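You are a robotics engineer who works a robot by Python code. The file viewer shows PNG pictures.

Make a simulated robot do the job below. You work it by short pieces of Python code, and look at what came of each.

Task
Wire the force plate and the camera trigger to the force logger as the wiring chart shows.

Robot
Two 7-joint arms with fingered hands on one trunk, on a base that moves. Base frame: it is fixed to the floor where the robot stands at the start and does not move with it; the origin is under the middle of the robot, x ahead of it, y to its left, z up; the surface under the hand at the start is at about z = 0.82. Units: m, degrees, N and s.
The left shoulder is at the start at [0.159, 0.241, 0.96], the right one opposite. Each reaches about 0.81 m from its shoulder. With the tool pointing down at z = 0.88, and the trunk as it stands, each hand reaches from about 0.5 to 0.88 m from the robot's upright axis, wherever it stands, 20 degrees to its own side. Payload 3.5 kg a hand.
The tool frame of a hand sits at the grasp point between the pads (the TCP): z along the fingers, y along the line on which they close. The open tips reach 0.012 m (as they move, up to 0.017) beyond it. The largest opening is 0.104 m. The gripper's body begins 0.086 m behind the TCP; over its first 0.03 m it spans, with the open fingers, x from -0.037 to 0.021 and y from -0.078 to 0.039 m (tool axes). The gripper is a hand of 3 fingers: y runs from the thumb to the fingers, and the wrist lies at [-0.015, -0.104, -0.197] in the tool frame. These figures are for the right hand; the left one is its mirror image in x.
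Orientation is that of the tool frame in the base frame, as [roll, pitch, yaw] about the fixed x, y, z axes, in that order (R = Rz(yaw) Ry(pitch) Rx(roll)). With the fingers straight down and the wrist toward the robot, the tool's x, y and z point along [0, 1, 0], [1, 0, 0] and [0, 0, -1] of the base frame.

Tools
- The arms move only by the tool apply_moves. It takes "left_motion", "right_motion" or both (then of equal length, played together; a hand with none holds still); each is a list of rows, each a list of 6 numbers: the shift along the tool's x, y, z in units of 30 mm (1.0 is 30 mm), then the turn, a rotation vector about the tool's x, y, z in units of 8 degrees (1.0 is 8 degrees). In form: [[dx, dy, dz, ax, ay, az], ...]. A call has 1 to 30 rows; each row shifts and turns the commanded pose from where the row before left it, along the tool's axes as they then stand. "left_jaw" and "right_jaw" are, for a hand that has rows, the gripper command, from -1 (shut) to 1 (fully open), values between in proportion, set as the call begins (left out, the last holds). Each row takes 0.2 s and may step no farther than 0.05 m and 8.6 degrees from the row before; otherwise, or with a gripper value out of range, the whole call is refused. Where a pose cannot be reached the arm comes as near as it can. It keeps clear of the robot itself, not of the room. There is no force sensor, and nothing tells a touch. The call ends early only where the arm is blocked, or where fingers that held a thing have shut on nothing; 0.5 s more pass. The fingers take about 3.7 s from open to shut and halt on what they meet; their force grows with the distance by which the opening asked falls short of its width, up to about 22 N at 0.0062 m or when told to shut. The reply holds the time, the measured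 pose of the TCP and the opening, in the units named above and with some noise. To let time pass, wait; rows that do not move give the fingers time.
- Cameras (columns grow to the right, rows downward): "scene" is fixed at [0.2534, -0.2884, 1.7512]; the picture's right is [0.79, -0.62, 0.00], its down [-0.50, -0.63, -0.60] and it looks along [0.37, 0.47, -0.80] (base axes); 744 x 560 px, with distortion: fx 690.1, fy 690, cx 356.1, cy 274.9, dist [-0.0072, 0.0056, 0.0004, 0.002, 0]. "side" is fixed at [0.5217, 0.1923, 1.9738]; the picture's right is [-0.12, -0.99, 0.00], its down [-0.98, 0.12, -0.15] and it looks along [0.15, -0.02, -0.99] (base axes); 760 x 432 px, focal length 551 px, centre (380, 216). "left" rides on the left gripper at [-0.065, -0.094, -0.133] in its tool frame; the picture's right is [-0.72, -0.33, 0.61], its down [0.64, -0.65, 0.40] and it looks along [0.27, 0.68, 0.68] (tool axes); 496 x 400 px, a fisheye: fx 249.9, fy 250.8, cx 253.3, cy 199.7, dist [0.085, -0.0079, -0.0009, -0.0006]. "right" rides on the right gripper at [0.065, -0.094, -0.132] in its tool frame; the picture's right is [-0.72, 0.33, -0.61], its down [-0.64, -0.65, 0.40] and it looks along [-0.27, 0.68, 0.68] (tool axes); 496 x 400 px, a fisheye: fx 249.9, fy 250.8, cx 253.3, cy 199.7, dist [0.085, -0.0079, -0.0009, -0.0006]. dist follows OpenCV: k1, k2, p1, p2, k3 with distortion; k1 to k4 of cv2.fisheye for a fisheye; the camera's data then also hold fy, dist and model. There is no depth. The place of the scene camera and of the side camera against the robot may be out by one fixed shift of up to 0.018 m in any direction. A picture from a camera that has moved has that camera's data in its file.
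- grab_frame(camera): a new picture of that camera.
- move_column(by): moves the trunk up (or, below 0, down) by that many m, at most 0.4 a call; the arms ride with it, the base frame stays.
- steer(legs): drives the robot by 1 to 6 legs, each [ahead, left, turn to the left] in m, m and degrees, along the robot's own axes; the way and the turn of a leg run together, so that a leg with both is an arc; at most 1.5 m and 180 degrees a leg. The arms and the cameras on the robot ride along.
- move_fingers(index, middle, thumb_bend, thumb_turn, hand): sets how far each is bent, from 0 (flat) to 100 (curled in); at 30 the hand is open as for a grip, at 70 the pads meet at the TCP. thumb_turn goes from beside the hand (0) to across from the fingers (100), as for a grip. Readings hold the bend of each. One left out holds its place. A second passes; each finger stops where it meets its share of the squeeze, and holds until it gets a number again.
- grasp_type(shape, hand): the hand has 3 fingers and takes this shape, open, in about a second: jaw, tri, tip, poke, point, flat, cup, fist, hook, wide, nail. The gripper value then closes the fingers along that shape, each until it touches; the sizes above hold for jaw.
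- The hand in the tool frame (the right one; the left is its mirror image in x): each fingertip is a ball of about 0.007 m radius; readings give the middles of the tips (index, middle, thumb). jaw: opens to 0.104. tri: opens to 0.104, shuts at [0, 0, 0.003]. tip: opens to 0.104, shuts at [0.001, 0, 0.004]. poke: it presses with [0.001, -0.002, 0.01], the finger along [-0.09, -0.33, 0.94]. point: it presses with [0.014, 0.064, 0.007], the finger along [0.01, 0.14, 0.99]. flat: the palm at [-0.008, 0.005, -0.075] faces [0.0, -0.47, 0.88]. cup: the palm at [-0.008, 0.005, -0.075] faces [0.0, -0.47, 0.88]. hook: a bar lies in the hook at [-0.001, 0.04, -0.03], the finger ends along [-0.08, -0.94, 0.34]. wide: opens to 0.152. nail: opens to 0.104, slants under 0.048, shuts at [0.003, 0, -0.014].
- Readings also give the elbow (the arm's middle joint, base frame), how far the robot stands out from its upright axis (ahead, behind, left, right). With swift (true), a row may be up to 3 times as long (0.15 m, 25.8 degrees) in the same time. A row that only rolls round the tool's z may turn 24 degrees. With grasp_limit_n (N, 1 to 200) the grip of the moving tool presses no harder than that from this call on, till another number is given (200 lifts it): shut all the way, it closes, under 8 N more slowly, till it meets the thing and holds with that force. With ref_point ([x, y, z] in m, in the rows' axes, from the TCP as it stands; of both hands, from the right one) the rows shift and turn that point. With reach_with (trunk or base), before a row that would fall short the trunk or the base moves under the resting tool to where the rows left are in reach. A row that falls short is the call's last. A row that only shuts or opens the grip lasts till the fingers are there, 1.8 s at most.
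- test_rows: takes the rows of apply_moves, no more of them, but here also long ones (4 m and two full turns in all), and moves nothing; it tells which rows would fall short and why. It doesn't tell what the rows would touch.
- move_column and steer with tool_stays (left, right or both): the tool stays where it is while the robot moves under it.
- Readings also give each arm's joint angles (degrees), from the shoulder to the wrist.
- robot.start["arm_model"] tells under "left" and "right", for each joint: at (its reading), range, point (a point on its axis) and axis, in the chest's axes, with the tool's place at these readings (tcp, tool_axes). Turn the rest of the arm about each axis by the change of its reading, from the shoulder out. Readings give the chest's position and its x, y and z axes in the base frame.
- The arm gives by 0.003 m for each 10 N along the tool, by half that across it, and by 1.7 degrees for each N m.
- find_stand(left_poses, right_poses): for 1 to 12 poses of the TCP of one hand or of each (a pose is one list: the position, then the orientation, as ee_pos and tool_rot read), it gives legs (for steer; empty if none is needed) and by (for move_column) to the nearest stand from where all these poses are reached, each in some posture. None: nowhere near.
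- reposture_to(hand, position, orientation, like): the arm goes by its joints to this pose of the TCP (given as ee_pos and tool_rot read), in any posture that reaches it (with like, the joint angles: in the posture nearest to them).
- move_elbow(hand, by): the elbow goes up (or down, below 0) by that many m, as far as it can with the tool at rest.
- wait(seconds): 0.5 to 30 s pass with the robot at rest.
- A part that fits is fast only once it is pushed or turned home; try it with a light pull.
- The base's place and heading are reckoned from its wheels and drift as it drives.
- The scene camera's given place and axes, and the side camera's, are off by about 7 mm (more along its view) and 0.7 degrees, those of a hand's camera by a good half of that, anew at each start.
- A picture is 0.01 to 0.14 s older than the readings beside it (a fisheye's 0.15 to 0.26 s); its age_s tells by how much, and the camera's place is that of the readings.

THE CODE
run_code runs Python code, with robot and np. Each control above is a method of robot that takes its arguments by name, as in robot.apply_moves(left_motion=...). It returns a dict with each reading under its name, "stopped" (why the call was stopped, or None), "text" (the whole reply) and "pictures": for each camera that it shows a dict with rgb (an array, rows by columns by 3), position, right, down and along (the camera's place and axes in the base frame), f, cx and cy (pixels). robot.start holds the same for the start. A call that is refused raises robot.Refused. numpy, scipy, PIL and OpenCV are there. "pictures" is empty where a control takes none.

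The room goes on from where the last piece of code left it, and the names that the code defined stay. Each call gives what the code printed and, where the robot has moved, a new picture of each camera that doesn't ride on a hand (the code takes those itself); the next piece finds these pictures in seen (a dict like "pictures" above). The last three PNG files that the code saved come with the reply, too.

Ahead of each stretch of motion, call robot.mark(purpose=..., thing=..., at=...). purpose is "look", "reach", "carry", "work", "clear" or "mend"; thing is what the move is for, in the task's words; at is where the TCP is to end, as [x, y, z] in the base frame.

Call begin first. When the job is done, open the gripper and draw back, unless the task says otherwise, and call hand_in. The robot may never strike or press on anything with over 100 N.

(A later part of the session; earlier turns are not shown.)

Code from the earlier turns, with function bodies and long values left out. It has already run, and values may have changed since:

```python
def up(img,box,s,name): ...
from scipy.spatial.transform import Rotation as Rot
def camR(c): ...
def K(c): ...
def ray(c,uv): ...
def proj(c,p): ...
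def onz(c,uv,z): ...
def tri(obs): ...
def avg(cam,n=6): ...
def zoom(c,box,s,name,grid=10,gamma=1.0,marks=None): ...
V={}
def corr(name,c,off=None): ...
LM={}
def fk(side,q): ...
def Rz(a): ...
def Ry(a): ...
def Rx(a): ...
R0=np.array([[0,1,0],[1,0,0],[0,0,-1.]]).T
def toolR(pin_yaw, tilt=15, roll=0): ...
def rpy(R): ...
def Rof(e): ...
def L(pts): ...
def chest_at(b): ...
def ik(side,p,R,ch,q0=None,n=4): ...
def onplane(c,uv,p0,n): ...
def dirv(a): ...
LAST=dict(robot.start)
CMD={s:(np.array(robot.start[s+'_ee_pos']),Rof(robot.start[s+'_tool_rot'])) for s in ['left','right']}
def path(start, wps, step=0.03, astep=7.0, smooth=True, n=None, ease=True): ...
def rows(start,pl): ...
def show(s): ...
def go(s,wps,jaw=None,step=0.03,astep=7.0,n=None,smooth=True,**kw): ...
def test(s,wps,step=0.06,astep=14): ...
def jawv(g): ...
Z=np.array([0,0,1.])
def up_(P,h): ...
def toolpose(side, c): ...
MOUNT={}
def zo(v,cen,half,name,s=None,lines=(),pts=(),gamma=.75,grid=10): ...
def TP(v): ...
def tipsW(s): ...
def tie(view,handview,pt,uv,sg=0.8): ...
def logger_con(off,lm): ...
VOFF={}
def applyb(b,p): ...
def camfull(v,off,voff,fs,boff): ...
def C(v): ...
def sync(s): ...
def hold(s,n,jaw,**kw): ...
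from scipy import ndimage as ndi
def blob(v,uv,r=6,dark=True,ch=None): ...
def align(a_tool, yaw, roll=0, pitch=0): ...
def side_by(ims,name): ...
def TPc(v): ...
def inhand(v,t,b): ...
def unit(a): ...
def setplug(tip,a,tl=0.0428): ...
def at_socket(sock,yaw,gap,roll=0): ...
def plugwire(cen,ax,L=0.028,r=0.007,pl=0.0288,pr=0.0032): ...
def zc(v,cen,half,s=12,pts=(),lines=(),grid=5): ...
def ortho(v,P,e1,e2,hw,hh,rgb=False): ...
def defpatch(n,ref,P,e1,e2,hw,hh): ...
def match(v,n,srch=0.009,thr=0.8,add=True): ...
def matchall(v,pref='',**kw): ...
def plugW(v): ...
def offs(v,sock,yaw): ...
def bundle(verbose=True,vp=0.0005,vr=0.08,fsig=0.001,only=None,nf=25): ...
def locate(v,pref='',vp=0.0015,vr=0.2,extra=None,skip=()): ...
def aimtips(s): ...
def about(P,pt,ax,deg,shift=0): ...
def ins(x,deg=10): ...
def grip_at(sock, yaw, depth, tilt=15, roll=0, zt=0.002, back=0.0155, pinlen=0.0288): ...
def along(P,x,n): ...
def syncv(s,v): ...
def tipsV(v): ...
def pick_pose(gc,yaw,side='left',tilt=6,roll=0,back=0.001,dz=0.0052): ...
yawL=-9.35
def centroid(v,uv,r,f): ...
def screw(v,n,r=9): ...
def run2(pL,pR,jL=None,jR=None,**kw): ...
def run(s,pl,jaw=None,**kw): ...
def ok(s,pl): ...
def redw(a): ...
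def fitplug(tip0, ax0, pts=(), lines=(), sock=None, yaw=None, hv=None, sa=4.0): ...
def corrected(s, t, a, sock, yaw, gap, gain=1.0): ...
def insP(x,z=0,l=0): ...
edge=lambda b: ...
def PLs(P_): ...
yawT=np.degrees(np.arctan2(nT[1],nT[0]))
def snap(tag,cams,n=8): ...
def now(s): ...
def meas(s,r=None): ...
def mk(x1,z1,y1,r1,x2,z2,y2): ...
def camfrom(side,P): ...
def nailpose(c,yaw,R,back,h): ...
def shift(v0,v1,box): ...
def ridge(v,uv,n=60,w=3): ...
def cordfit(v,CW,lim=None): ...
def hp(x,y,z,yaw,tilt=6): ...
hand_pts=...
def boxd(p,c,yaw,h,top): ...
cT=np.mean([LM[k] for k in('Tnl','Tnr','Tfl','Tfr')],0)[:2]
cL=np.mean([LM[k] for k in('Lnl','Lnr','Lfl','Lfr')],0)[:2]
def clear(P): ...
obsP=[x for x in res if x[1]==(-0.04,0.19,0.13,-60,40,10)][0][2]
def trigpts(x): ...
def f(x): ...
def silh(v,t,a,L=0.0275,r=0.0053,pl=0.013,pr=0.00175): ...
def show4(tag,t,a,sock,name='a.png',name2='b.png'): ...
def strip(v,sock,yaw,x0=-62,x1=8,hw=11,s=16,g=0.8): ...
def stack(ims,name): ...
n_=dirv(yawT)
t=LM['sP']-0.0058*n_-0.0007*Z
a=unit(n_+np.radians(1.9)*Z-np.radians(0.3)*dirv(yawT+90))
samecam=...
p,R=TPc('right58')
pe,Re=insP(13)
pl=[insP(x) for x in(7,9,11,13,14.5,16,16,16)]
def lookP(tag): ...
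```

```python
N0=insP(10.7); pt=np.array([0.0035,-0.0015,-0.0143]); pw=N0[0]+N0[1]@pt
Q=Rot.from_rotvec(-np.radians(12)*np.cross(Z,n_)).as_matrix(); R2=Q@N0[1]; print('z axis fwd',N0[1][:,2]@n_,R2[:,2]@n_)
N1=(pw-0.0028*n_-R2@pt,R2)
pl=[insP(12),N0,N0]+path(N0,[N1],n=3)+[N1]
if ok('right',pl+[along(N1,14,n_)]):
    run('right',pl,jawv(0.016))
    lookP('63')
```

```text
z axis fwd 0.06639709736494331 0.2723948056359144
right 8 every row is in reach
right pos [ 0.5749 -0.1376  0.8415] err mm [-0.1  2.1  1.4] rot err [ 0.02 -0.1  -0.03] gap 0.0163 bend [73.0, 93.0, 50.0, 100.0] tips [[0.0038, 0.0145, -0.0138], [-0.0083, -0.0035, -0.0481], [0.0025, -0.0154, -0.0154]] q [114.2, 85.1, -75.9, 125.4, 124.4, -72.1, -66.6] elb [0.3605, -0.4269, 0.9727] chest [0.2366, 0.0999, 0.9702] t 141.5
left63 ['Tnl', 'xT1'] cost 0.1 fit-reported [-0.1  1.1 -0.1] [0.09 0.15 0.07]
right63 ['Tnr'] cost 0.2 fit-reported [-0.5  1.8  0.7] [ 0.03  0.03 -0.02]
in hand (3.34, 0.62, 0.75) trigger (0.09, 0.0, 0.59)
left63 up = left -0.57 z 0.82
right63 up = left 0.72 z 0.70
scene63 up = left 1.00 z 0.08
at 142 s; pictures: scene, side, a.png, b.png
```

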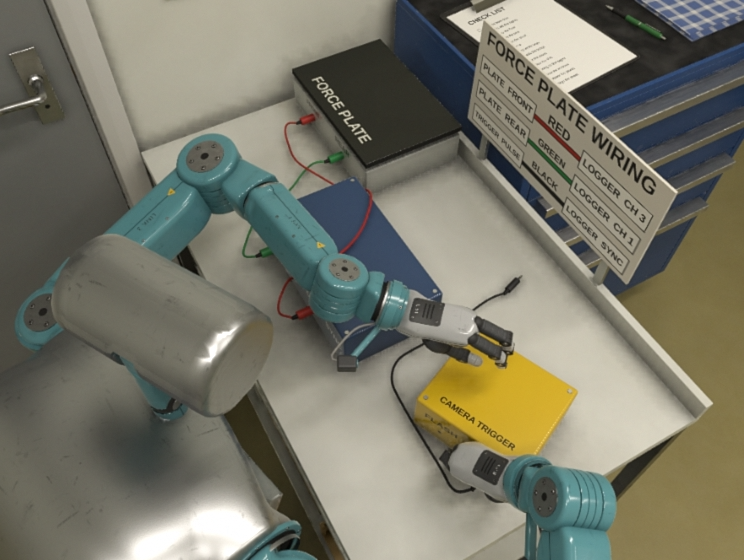

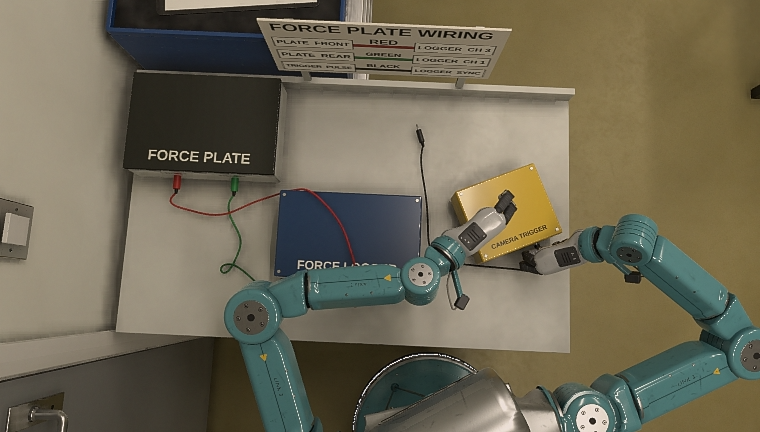

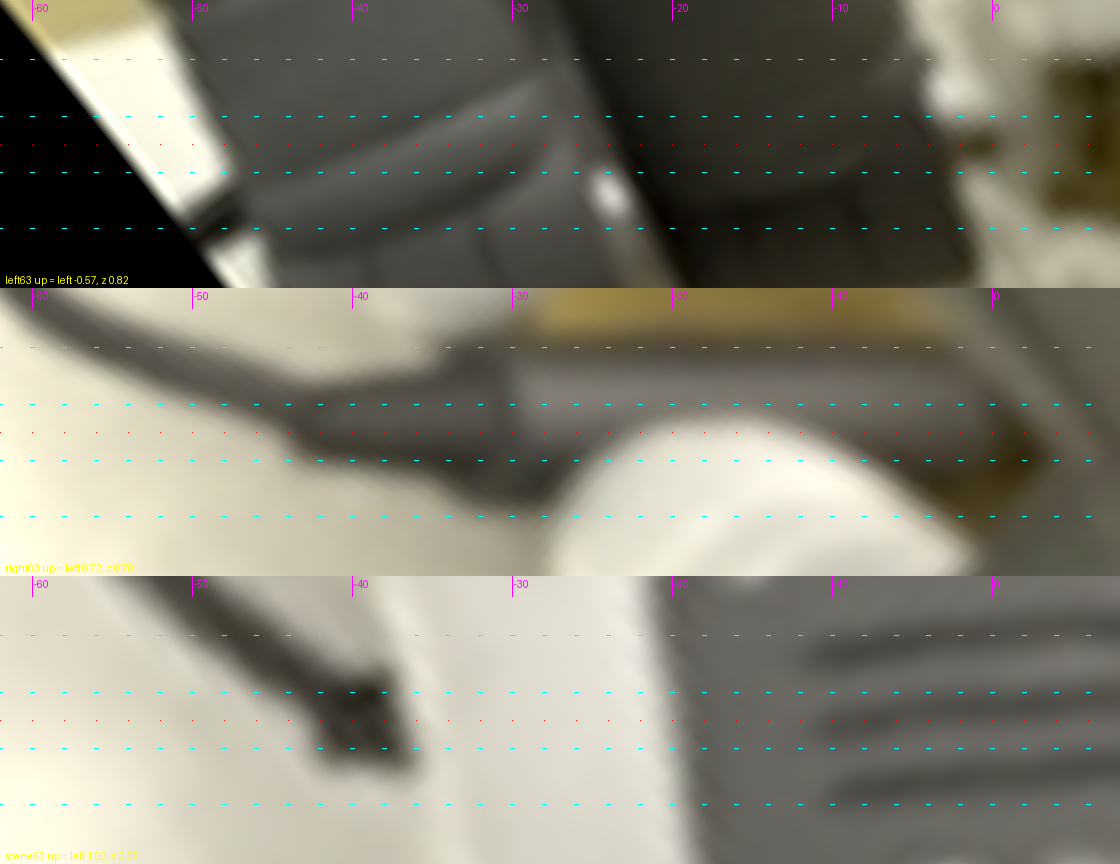

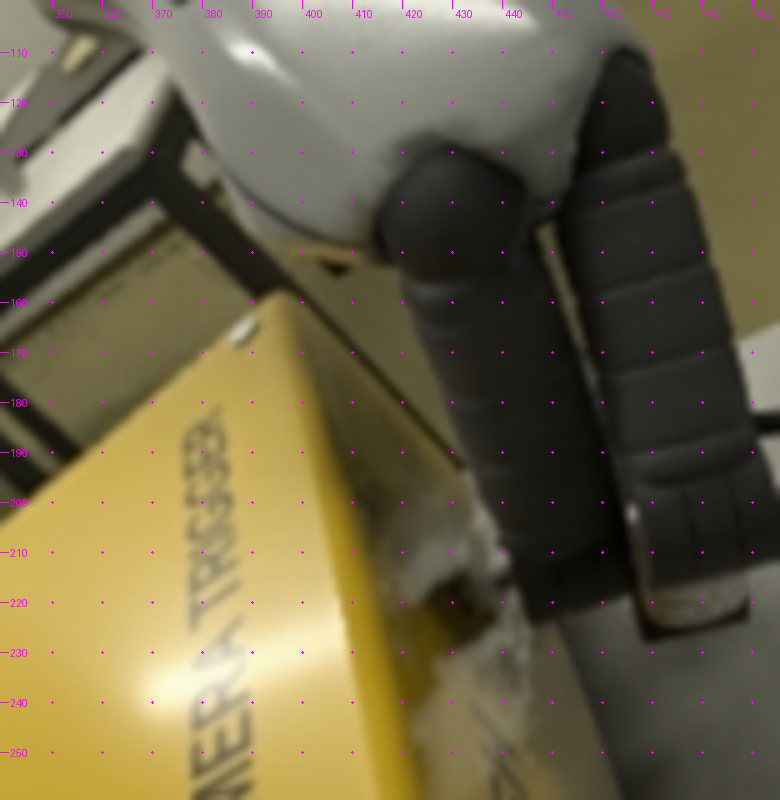

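```python
tw=tipsV('right63')-LM['sP']; print(np.round(np.c_[tw@n_,tw@np.cross(Z,n_),tw[:,2]]*1e3,1))
mouth,Rc=N1[0]-0.0107*n_,N1[1]
run('right',[insP(10.7,-0.5)],-1,grasp_limit_n=18)
run('right',[insP(x,-0.7) for x in(12.5,14.5,16,17.5,19,19,19)])
lookP('64')
```

```text
[[-28.5  16.6   2.4]
 [-25.4  -0.8  39. ]
 [-26.  -13.2   4.7]]
right pos [ 0.5743 -0.1388  0.8399] err mm [-0.7  0.9  0.3] rot err [ 0.08  0.02 -0.2 ] gap 0.0061 bend [75.0, 97.0, 50.0, 100.0] tips [[0.0031, 0.0088, -0.0143], [-0.0085, -0.0037, -0.0526], [0.0034, -0.0121, -0.0151]] q [114.0, 85.1, -76.0, 125.4, 124.4, -72.0, -66.7] elb [0.3605, -0.4269, 0.9727] chest [0.2366, 0.0998, 0.9702] t 142.9
right pos [ 0.5771 -0.1377  0.842 ] err mm [-6.   0.1  2.6] rot err [-0.13  0.06  0.05] gap 0.0057 bend [75.0, 100.0, 50.0, 100.0] tips [[0.0039, 0.0092, -0.0137], [-0.0093, -0.0014, -0.0581], [0.0055, -0.0125, -0.016]] q [113.8, 84.2, -75.9, 124.5, 124.2, -72.2, -66.7] elb [0.365, -0.4287, 0.9681] chest [0.2356, 0.1007, 0.9702] t 144.6
left64 ['Tnl', 'xT1'] cost 0.2 fit-reported [-0.9  0.7  0.1] [ 0.16  0.14 -0.05]
right64 ['Tnr'] cost 0.1 fit-reported [-0.6  1.2 -0.4] [ 0.02 -0.02  0.  ]
in hand (0.88, -2.56, 0.76) trigger (0.09, -0.0, 0.61)
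left64 up = left -0.57 z 0.82
right64 up = left 0.72 z 0.70
scene64 up = left 1.00 z 0.08
at 145 s; pictures: scene, side, a.png, b.png
```

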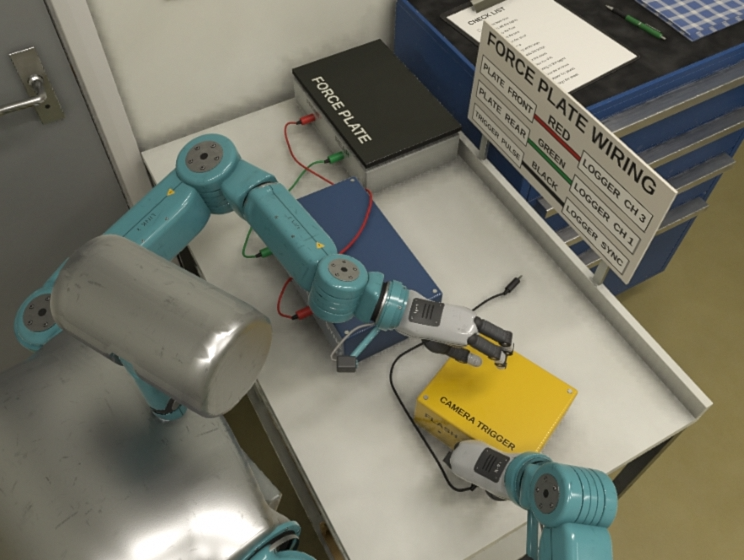

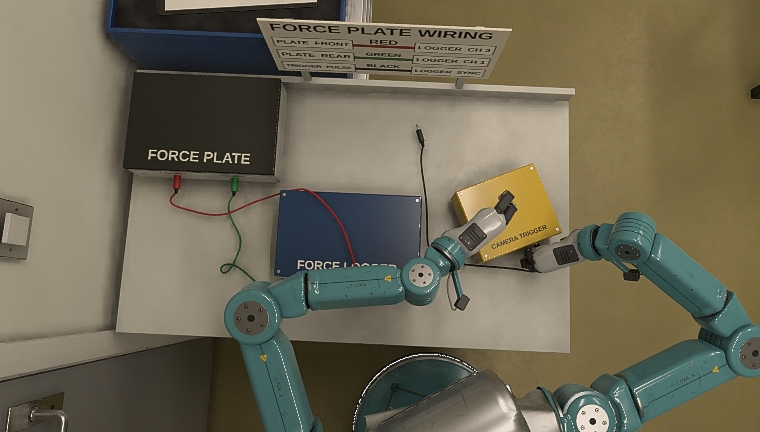

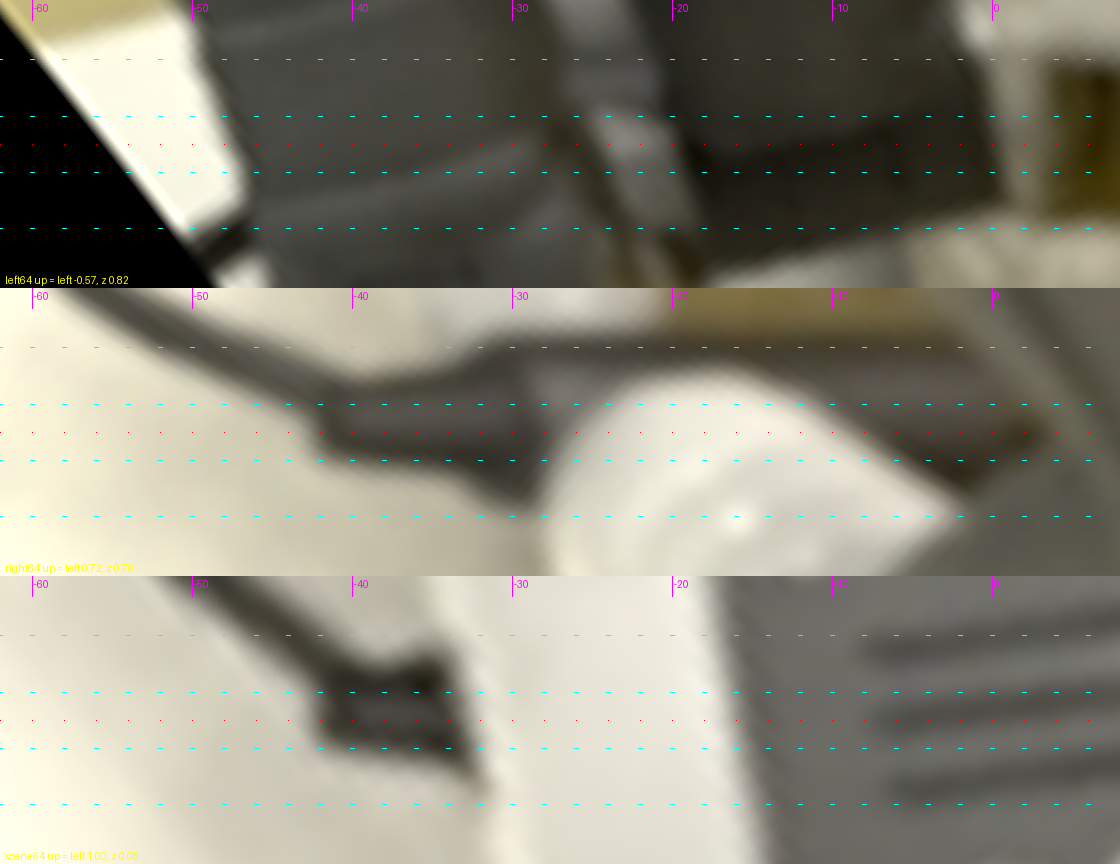

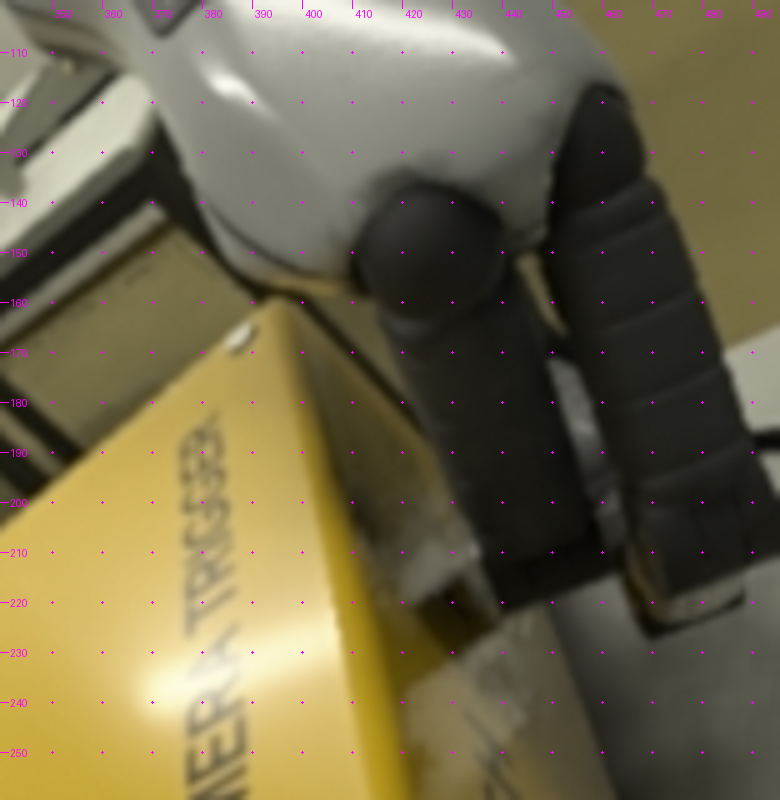

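```python
run('right',[insP(x,z) for x,z in((20,-1.5),(21.5,-2.2),(23,-2.6),(24.5,-2.8),(26,-3),(26,-3),(26,-3))])
lookP('65')
```

```text
right pos [ 0.5822 -0.1353  0.8399] err mm [-7.7  0.8  2.8] rot err [-0.04  0.09  0.17] gap 0.0057 bend [75.0, 100.0, 50.0, 100.0] tips [[0.0039, 0.0092, -0.0137], [-0.0093, -0.0014, -0.0581], [0.0065, -0.0112, -0.0158]] q [113.5, 83.1, -75.9, 123.5, 123.9, -72.2, -66.9] elb [0.3703, -0.4243, 0.9701] chest [0.2354, 0.1004, 0.9703] t 146.2
left65 ['Tnl', 'xT1'] cost 0.2 fit-reported [-1.1  0.4  0.2] [ 0.2   0.14 -0.07]
right65 ['Tnr'] cost 0.4 fit-reported [-1.2  2.1  0.3] [ 0.06  0.01 -0.02]
in hand (0.8, -4.22, 0.8) trigger (0.09, -0.0, 0.6)
left65 up = left -0.57 z 0.82
right65 up = left 0.71 z 0.70
scene65 up = left 1.00 z 0.08
at 146 s; pictures: scene, side, a.png, b.png
```

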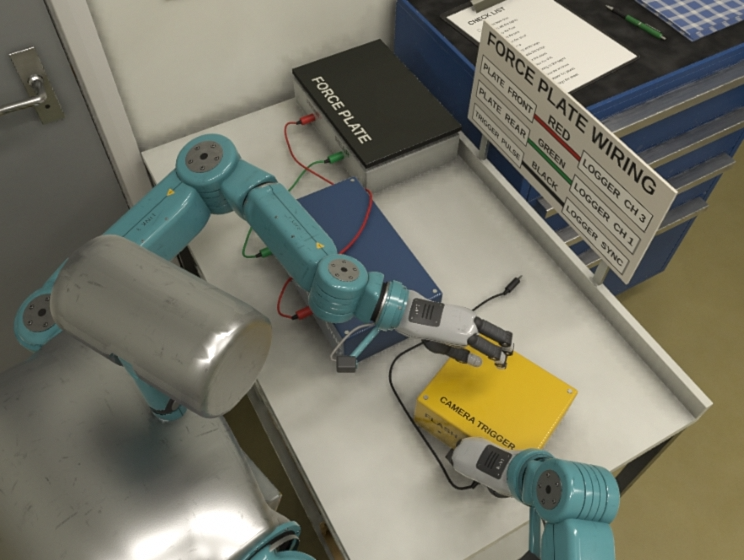

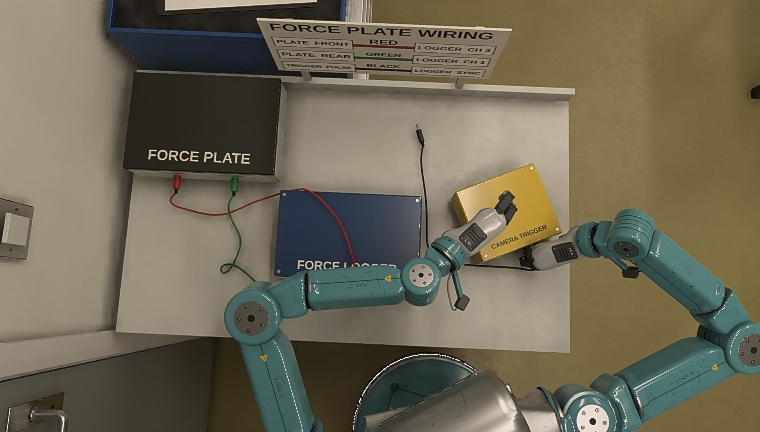

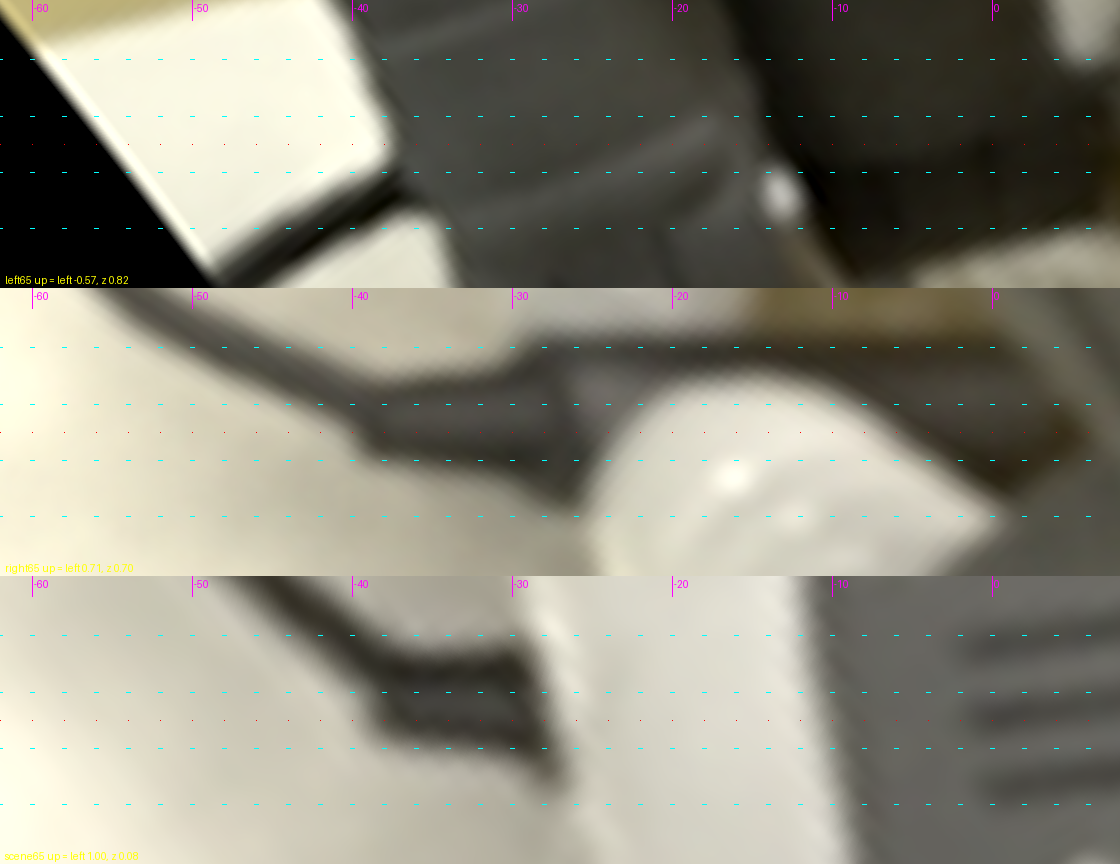

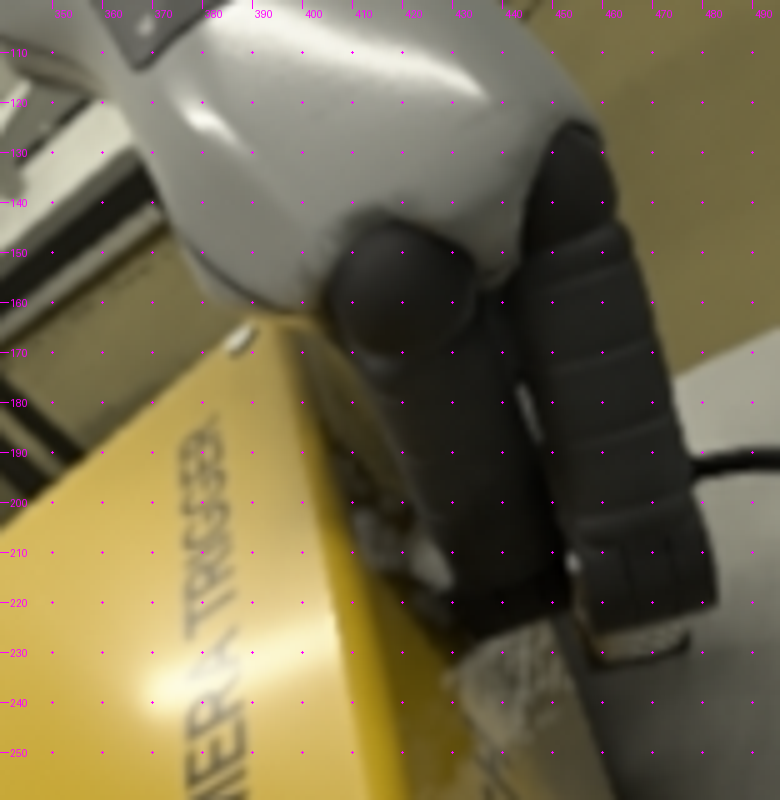

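```python
robot.mark(purpose='work',thing='light pull on the black plug in PULSE',at=[float(x) for x in insP(12)[0]])
run('right',[insP(x,z) for x,z in((21,-2.2),(16,-1.4),(13.5,-1),(12,-1),(12,-1),(12,-1))])
lookP('66')
```

```text
right pos [ 0.5787 -0.1381  0.8419] err mm [2.4 1.3 2.8] rot err [ 0.04 -0.2  -0.53] gap 0.0053 bend [75.0, 100.0, 50.0, 100.0] tips [[0.0064, 0.008, -0.0138], [-0.0093, -0.0014, -0.0581], [0.0028, -0.0122, -0.0163]] q [113.4, 84.6, -75.4, 124.7, 124.1, -71.9, -66.7] elb [0.3645, -0.4239, 0.9712] chest [0.2372, 0.1013, 0.9706] t 147.5
left66 ['Tnl', 'xT1'] cost 0.3 fit-reported [ 0.5  1.4 -0. ] [0.07 0.15 0.14]
right66 ['Tnr'] cost 0.4 fit-reported [-0.8  2.1  0.7] [ 0.04  0.02 -0.03]
in hand (2.16, -0.48, 0.81) trigger (0.11, -0.01, 0.57)
left66 up = left -0.57 z 0.82
right66 up = left 0.71 z 0.70
scene66 up = left 1.00 z 0.08
at 148 s; pictures: scene, side, a.png, b.png
```

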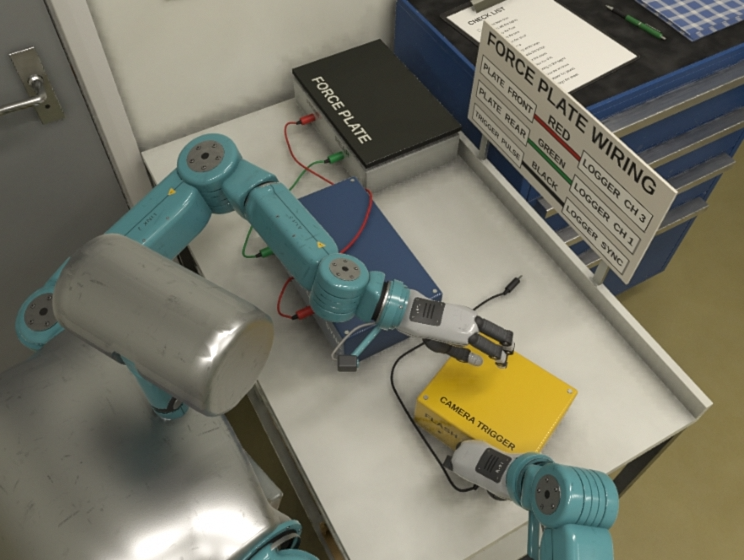

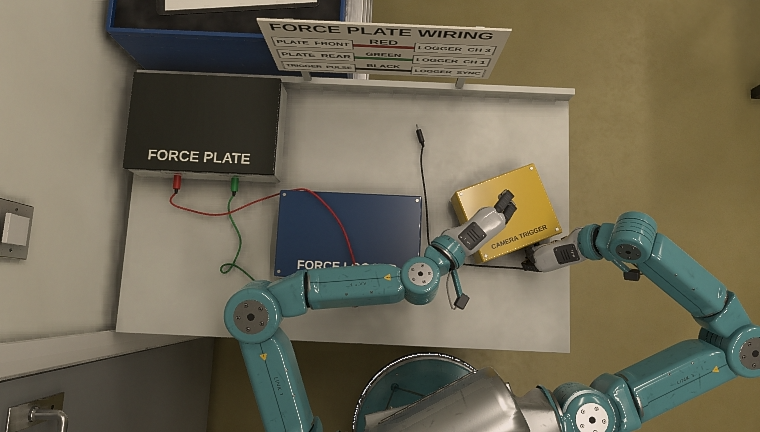

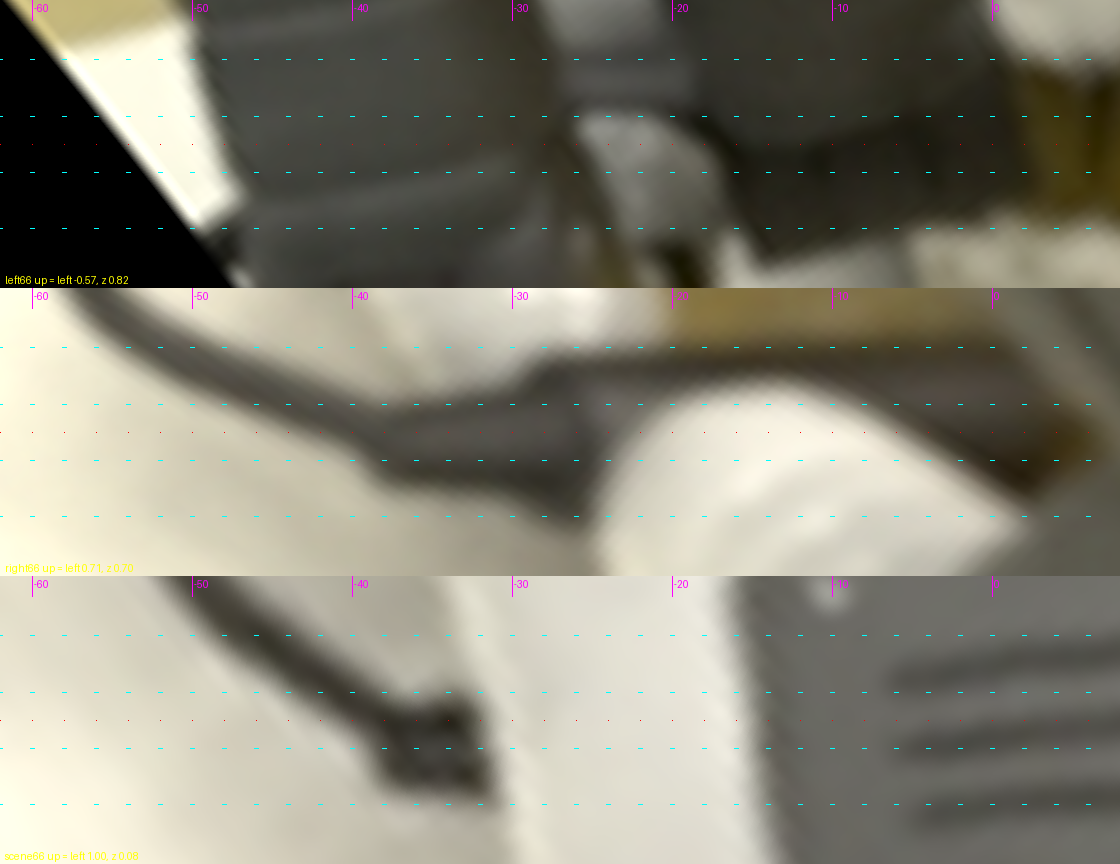

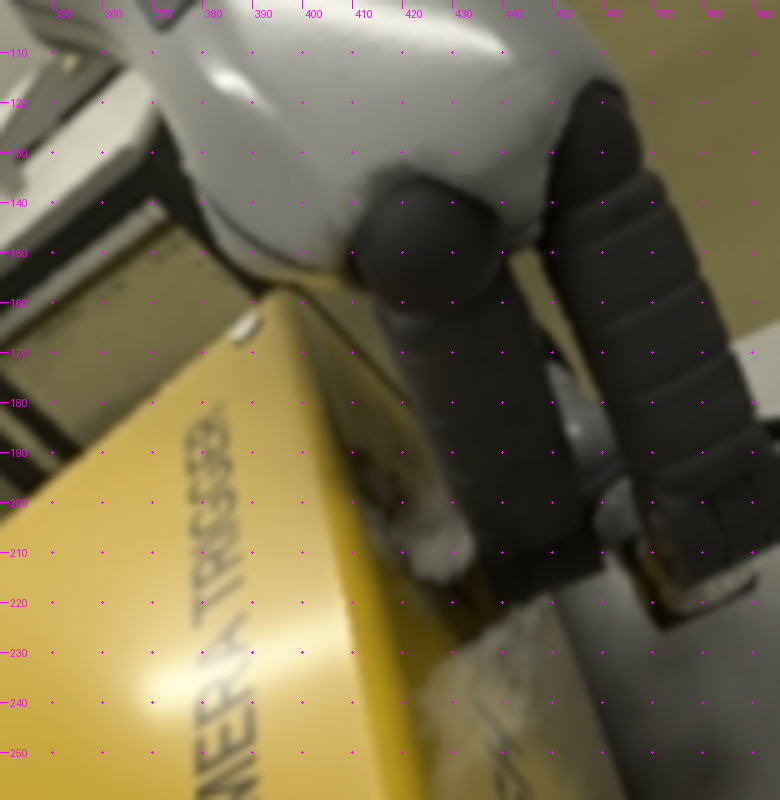

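```python
def fitlying(c0,yaw0,views,L=0.0275,r=0.0053):
    from scipy.optimize import minimize
    Gs={v:ndi.gaussian_filter(V[v][1]['rgb'].astype(float).mean(2),0.6) for v in views}; cs={v:C(v) for v in views}
    xs=np.linspace(-L/2+0.002,L/2-0.002,12)
    def f(x):
        c=c0+np.r_[x[:2],0]*1e-3; a=dirv(yaw0+x[2]); e=0
        for v in views:
            n=unit(np.cross(a,c-cs[v]['position'])); px=np.linalg.norm(c-cs[v]['position'])/cs[v]['f']
            def S(P): u=proj(cs[v],np.array(P)); return ndi.map_coordinates(Gs[v],[u[:,1],u[:,0]],order=1).sum()
            for k in(-1,1):
                e+=S([c+s*a+k*(r-.8*px)*n for s in xs])-S([c+s*a+k*(r+.8*px)*n for s in xs])
                for m in(-1,1): e+=2*(S([c+m*(L/2-.8*px)*a+k*q*n for q in(.0038,.0045)])-S([c+m*(L/2+.8*px)*a+k*q*n for q in(.0038,.0045)]))
        return e
    s=minimize(f,np.zeros(3),method='Nelder-Mead',options=dict(initial_simplex=np.r_[np.zeros((1,3)),np.diag([2,2,5])])); return c0+np.r_[s.x[:2],0]*1e-3,yaw0+s.x[2]
c0=onz(C('side66'),(420,135),0.826)
for vs_ in(['side66'],['scene66'],['side66','scene66']): b1,y1=fitlying(c0,12,vs_); print(vs_,np.round(b1,4),round(y1,1))
side_by([zc(v,b1,20,s=16,lines=silh(v,b1+0.02675*dirv(y1),dirv(y1))) for v in('side66','scene66')],'a.png')
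ch=(np.array(LAST['chest position']),np.array(LAST['chest axes']).T); pin_t=np.array([0.003,-0.001,-0.014]); qb=[124.0,9.3,-101.5,61.3,68.2,-75.6,65.6]
for dy in(0,-6):
  for tl in(10,14,18):
    P=nailpose(b1,y1,toolR(y1+dy,tl,0),0.008,0.005); print(dy,tl,ik('right',P[0],P[1],ch,q0=qb,n=1),ik('right',P[0]+0.04*Z,P[1],ch,q0=qb,n=1))
for tl in(8,12,16,21):
  for g in(18,-9):
    R=toolR(yawL+3,tl,0); p=LM['sS']-(g*1e-3+0.0355)*dirv(yawL)-R@pin_t; print('S',tl,g,ik('right',p,R,ch,q0=[125,22,-79,130,79,-72,33],n=1))
```

```text
['side66'] [0.851  0.0655 0.826 ] 9.7
['scene66'] [0.8532 0.0655 0.826 ] 8.4
['side66', 'scene66'] [0.8508 0.0653 0.826 ] 9.2
0 10 (np.float64(0.0), array([118,  10, -93,  29, 128, -76, -81]), array([ 0.58, -0.13,  0.99])) (np.float64(0.0), array([120,   6, -83,  21, 120, -83, -81]), array([ 0.58, -0.11,  1.01]))
0 14 (np.float64(0.0), array([119,  16, -95,  41, 128, -68, -79]), array([ 0.58, -0.16,  0.99])) (np.float64(0.0), array([120,  14, -86,  37, 121, -75, -76]), array([ 0.58, -0.15,  1.  ]))
0 18 (np.float64(0.0), array([120,  20, -98,  50, 128, -62, -77]), array([ 0.58, -0.18,  1.  ])) (np.float64(0.0), array([121,  19, -89,  47, 121, -68, -75]), array([ 0.58, -0.18,  1.01]))
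-6 10 (np.float64(0.0), array([119,  15, -94,  39, 126, -69, -71]), array([ 0.58, -0.16,  0.99])) (np.float64(0.0), array([120,  13, -85,  35, 119, -76, -69]), array([ 0.58, -0.15,  1.  ]))
-6 14 (np.float64(0.0), array([119,  19, -95,  48, 124, -63, -69]), array([ 0.58, -0.18,  0.99])) (np.float64(0.0), array([121,  17, -88,  45, 119, -69, -67]), array([ 0.58, -0.17,  1.  ]))
-6 18 (np.float64(0.0), array([121,  22, -99,  56, 124, -56, -68]), array([ 0.57, -0.19,  1.  ])) (np.float64(0.0), array([122,  21, -90,  53, 118, -64, -65]), array([ 0.57, -0.19,  1.01]))
S 8 18 (np.float64(0.0), array([118,  24, -78, 134,  77, -70,  34]), array([ 0.57, -0.2 ,  1.  ]))
S 8 -9 (np.float64(0.0), array([116,  26, -77, 130,  78, -69,  27]), array([ 0.57, -0.22,  0.99]))
S 12 18 (np.float64(0.0), array([120,  23, -79, 136,  73, -71,  36]), array([ 0.57, -0.2 ,  1.  ]))
S 12 -9 (np.float64(0.0), array([118,  25, -78, 132,  75, -70,  29]), array([ 0.57, -0.21,  0.99]))
S 16 18 (np.float64(0.0), array([122,  21, -80, 137,  70, -73,  38]), array([ 0.57, -0.19,  1.01]))
S 16 -9 (np.float64(0.0), array([119,  24, -79, 134,  71, -72,  31]), array([ 0.57, -0.21,  1.  ]))
S 21 18 (np.float64(0.0), array([124,  20, -82, 139,  66, -75,  41]), array([ 0.57, -0.18,  1.02]))
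S 21 -9 (np.float64(0.0), array([121,  23, -81, 136,  66, -74,  34]), array([ 0.57, -0.2 ,  1.01]))
at 148 s; pictures: a.png
```

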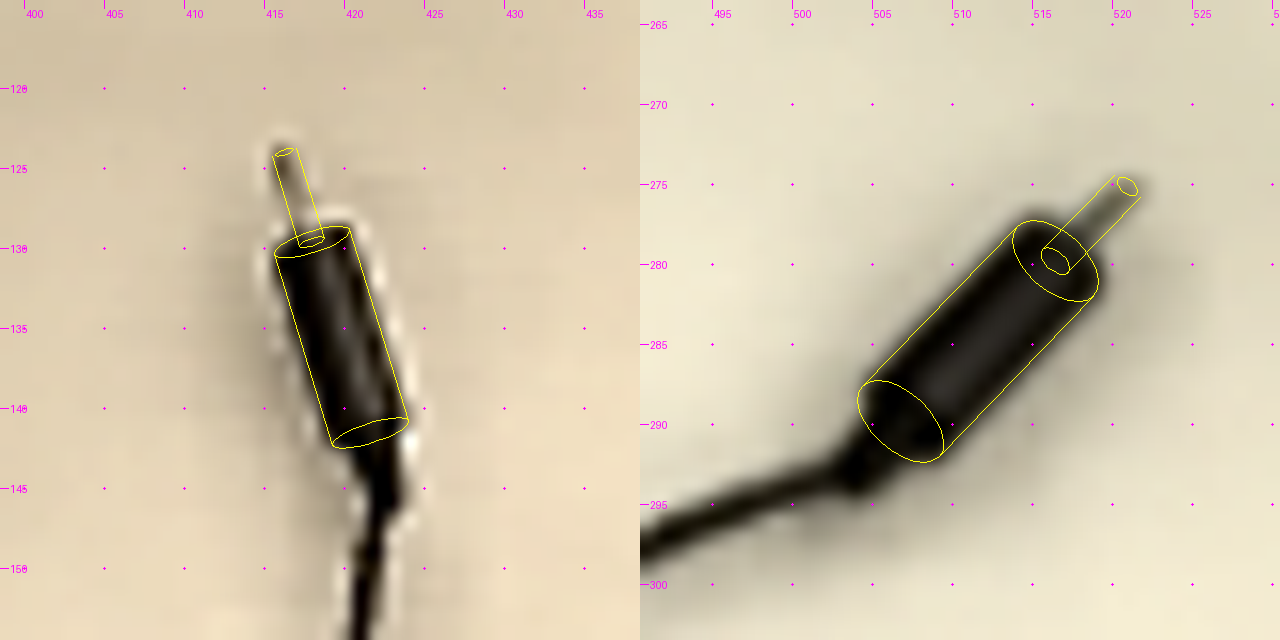

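```python
pR,RR=(LM['sS']-0.022*dirv(yawL)-toolR(yawL,14,0)@pin_t,toolR(yawL,14,0)); rp=(hand_pts[:,:3]*[-1,1,1])@RR.T+pR
rc=[tri([(C('side46'),u),(C('scene46'),w)])[0] for u,w in[((355,306),(281,312)),((341,291),(281,290)),((349,283),(296,277)),((354,270),(318,268))]]; print(np.round(rc,3))
res=[]
for cf,cl,cu in [(-.04,.19,.16),(-.04,.18,.18),(-.035,.17,.15)]:
  cam=LM['sS']+cf*dirv(yawL)+cl*dirv(yawL+90)+cu*Z
  for yaw in range(-75,-40,5):
    for rx in range(20,46,5):
      for ry in range(-20,21,10):
        R=Rz(yaw)@R0@Rx(-rx)@Ry(ry); P=(cam-R@MOUNT['left'][1],R); d,e=clear(P)
        if d<0.025 or e<0.04: continue
        u=proj(camfrom('left',P),LM['sS'])
        if not(290<u[0]<430 and 40<u[1]<340): continue
        res.append((np.degrees(Rot.from_matrix(obsP[1].T@R).magnitude())+300*np.linalg.norm([cf,cl,cu*1.5]),(cf,cl,cu,yaw,rx,ry),P,round(d,3),round(e,3),np.round(u)))
res.sort(key=lambda x:x[0])
for x in res[:6]: print(round(x[0]),x[1],np.round(x[2][0],3),x[3:],ik('left',x[2][0],x[2][1],ch,q0=LAST['left_joint angles'],n=1),np.round(proj(camfrom('left',x[2]),rc)).tolist())
```

```text
[[0.51  0.242 0.855]
 [0.538 0.269 0.862]
 [0.552 0.248 0.907]
 [0.579 0.233 0.923]]
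125 (-0.04, 0.19, 0.16, -75, 45, -10) [0.618 0.192 0.977] (np.float64(0.033), np.float64(0.063), array([420., 301.])) (np.float64(0.0), array([106,  52, -66, 107, 147, -43, -45]), array([0.41, 0.58, 0.95])) [[503.0, 363.0], [472.0, 417.0], [413.0, 349.0], [351.0, 327.0]]
127 (-0.04, 0.19, 0.16, -65, 45, -20) [0.622 0.195 0.974] (np.float64(0.029), np.float64(0.065), array([414., 315.])) (np.float64(0.0), array([114,  55, -79, 107, 159, -38, -49]), array([0.4 , 0.59, 0.97])) [[488.0, 389.0], [449.0, 438.0], [401.0, 362.0], [342.0, 331.0]]
128 (-0.04, 0.18, 0.18, -60, 40, -20) [0.631 0.196 0.979] (np.float64(0.034), np.float64(0.076), array([423., 313.])) (np.float64(0.0), array([101,  51, -57, 108, 129, -44, -21]), array([0.42, 0.58, 0.93])) [[487.0, 399.0], [446.0, 444.0], [409.0, 375.0], [355.0, 340.0]]
130 (-0.04, 0.18, 0.18, -75, 40, -10) [0.616 0.186 0.983] (np.float64(0.038), np.float64(0.06), array([414., 303.])) (np.float64(0.0), array([112,  51, -69, 106, 143, -45, -38]), array([0.42, 0.58, 0.97])) [[494.0, 372.0], [464.0, 424.0], [412.0, 366.0], [352.0, 343.0]]
130 (-0.04, 0.19, 0.16, -70, 45, -20) [0.609 0.188 0.974] (np.float64(0.029), np.float64(0.051), array([396., 321.])) (np.float64(0.0), array([129,  53, -99, 106,   0,  40, 113]), array([0.4 , 0.59, 1.02])) [[473.0, 391.0], [436.0, 441.0], [385.0, 368.0], [325.0, 340.0]]
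131 (-0.04, 0.18, 0.18, -75, 45, -10) [0.617 0.182 0.997] (np.float64(0.053), np.float64(0.065), array([428., 324.])) (np.float64(0.0), array([109,  51, -67, 106, 146, -43, -41]), array([0.42, 0.58, 0.96])) [[510.0, 394.0], [478.0, 448.0], [426.0, 388.0], [364.0, 364.0]]
at 148 s; pictures: none, as the robot has not moved
```

```python
R=Rz(-66)@R0@Rx(-30)@Ry(-5); obsS=(LM['sS']-0.042*dirv(yawL)+0.185*dirv(yawL+90)+0.18*Z-R@MOUNT['left'][1],R); print(np.round(obsS[0],3),clear(obsS),proj(camfrom('left',obsS),LM['sS']))
Rn=toolR(y1-1,13,0); Gn=nailpose(b1,y1,Rn,0.008,0.005); pre=up_(Gn,0.022)
N0=insP(13.5,-.7,0.5)
w1=(N0[0]-0.008*n_+0.075*Z,N0[1]); w2=(np.array([0.62,-0.10,0.95]),Rn); w3=(Gn[0]+[-0.015,-0.01,0.11],Rn)
pR_=[N0]*3+path(N0,[w1,w2,w3,pre],step=0.03)+[pre]*2
mid=((obsS[0]+obsP[0])/2+[0,0,0.03],obsS[1]@Rot.from_rotvec(Rot.from_matrix(obsS[1].T@obsP[1]).as_rotvec()/2).as_matrix())
pL=path(CMD['left'],[mid,obsS],step=0.033); print(len(pL),len(pR_))
nail_pts=hand_pts*[-1,1,1,1]; nail_pts[0]=[0.003,0,-0.02,0.02]
def clearR(P,PLf):
    w=nail_pts[:,:3]@P[1].T+P[0]; r=nail_pts[:,3]; lw=hand_pts[:,:3]@PLf[1].T+PLf[0]
    d=[min(boxd(p,cT,yawT,np.array([.0753,.085]),.90),boxd(p,cL,yawL,np.array([.085,.14]),.91))-k for p,k in zip(w,r)]
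    return round(min(d)*1e3),int(np.argmin(d)),round((np.linalg.norm(w[:,None]-lw[None],axis=2)-r[:,None]-hand_pts[None,:,3]).min()*1e3)
cl=[clearR(p,pL[min(i,len(pL)-1)]) for i,p in enumerate(pR_+[Gn])]; print(cl)
if ok('left',pL) and ok('right',pR_+[Gn]) and min(c[2] for c in cl)>35 and min(c[0] for c in cl[7:])>8:
    robot.mark(purpose='clear',thing='black plug in the trigger PULSE socket',at=[float(x) for x in pR_[6][0]])
    run2(pL[:7],pR_[:7],None,jawv(0.022))
    robot.mark(purpose='reach',thing='black lead plug for the logger SYNC socket',at=[float(x) for x in Gn[0]])
    run2(pL[7:],pR_[7:])
    snap('67',['scene','side','right','left'],8)
    side_by([zoom(C(v),[0,0,496,400],1.7,None,grid=50,marks=proj(C(v),[LM['sS']])) for v in('left67','right67')],'a.png')
    side_by([zo('right67',b1,40,None,s=10,lines=silh('right67',b1+0.02675*dirv(y1),dirv(y1)),pts=tipsV('right67'))]+[zc(v,LM['sP']-0.014*n_,16,s=12,lines=silh(v,LM['sP']+0.013*n_,n_)) for v in('side67','scene67')],'b.png')
```

```text
[0.642 0.222 0.959] (np.float64(0.013608855605473001), np.float64(0.08079191986985684)) [430.75843493 232.34069254]
10 22
[(0, 3, 85), (0, 3, 103), (0, 3, 125), (1, 3, 146), (7, 1, 167), (18, 0, 177), (31, 0, 179), (39, 0, 181), (41, 0, 187), (41, 0, 181), (39, 0, 164), (37, 0, 149), (35, 0, 138), (42, 0, 132), (57, 0, 129), (70, 1, 132), (81, 2, 139), (71, 7, 150), (48, 7, 162), (38, 7, 169), (38, 7, 169), (38, 7, 169), (24, 7, 177)]
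left 10 every row is in reach
right 23 every row is in reach
left pos [0.6472 0.1464 0.9726] err mm [ 0.3 -1.3 -0. ] rot err [-0.26 -0.28 -0.22] gap 0.0233 bend [61.0, 61.0, 61.0, 100.0] tips [[-0.0059, 0.0185, 0.004], [0.0107, 0.0191, 0.0042], [0.0001, -0.0203, 0.0037]] q [134.3, 46.5, -93.4, 113.9, 114.3, -25.4, -5.4] elb [0.4257, 0.5598, 1.0503] chest [0.2358, 0.101, 0.9716] t 149.6
right pos [ 0.5928 -0.1208  0.9331] err mm [-1.9 -0.4  1.1] rot err [-0.06  0.01 -0.05] gap 0.0222 bend [72.0, 93.0, 50.0, 100.0] tips [[0.0018, 0.0182, -0.0141], [-0.0091, -0.0041, -0.0474], [0.0015, -0.0187, -0.0155]] q [125.1, 74.2, -70.9, 115.8, 127.9, -82.0, -52.2] elb [0.4094, -0.4043, 0.9971] chest [0.2358, 0.101, 0.9716] t 149.6
left pos [0.6413 0.2201 0.9606] err mm [-1.1 -2.2  1.5] rot err [-0.11 -0.29  0.13] gap 0.0233 bend [61.0, 61.0, 61.0, 100.0] tips [[-0.0059, 0.0185, 0.004], [0.0107, 0.0191, 0.0042], [0.0001, -0.0203, 0.0037]] q [124.8, 55.5, -84.1, 109.1, 131.2, -40.5, -26.6] elb [0.3951, 0.5895, 1.0096] chest [0.236, 0.0994, 0.9725] t 152.6
right pos [0.8464 0.0666 0.8359] err mm [-2.4  0.7  0.9] rot err [-0.1  -0.01  0.08] gap 0.0222 bend [72.0, 93.0, 50.0, 100.0] tips [[0.0018, 0.0182, -0.0141], [-0.0091, -0.0041, -0.0474], [0.0015, -0.0187, -0.0155]] q [115.2, 13.4, -76.3, 37.5, 111.0, -76.8, -74.4] elb [0.5795, -0.1501, 0.9839] chest [0.236, 0.0994, 0.9725] t 152.6
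at 153 s; pictures: scene, side, a.png, b.png
```

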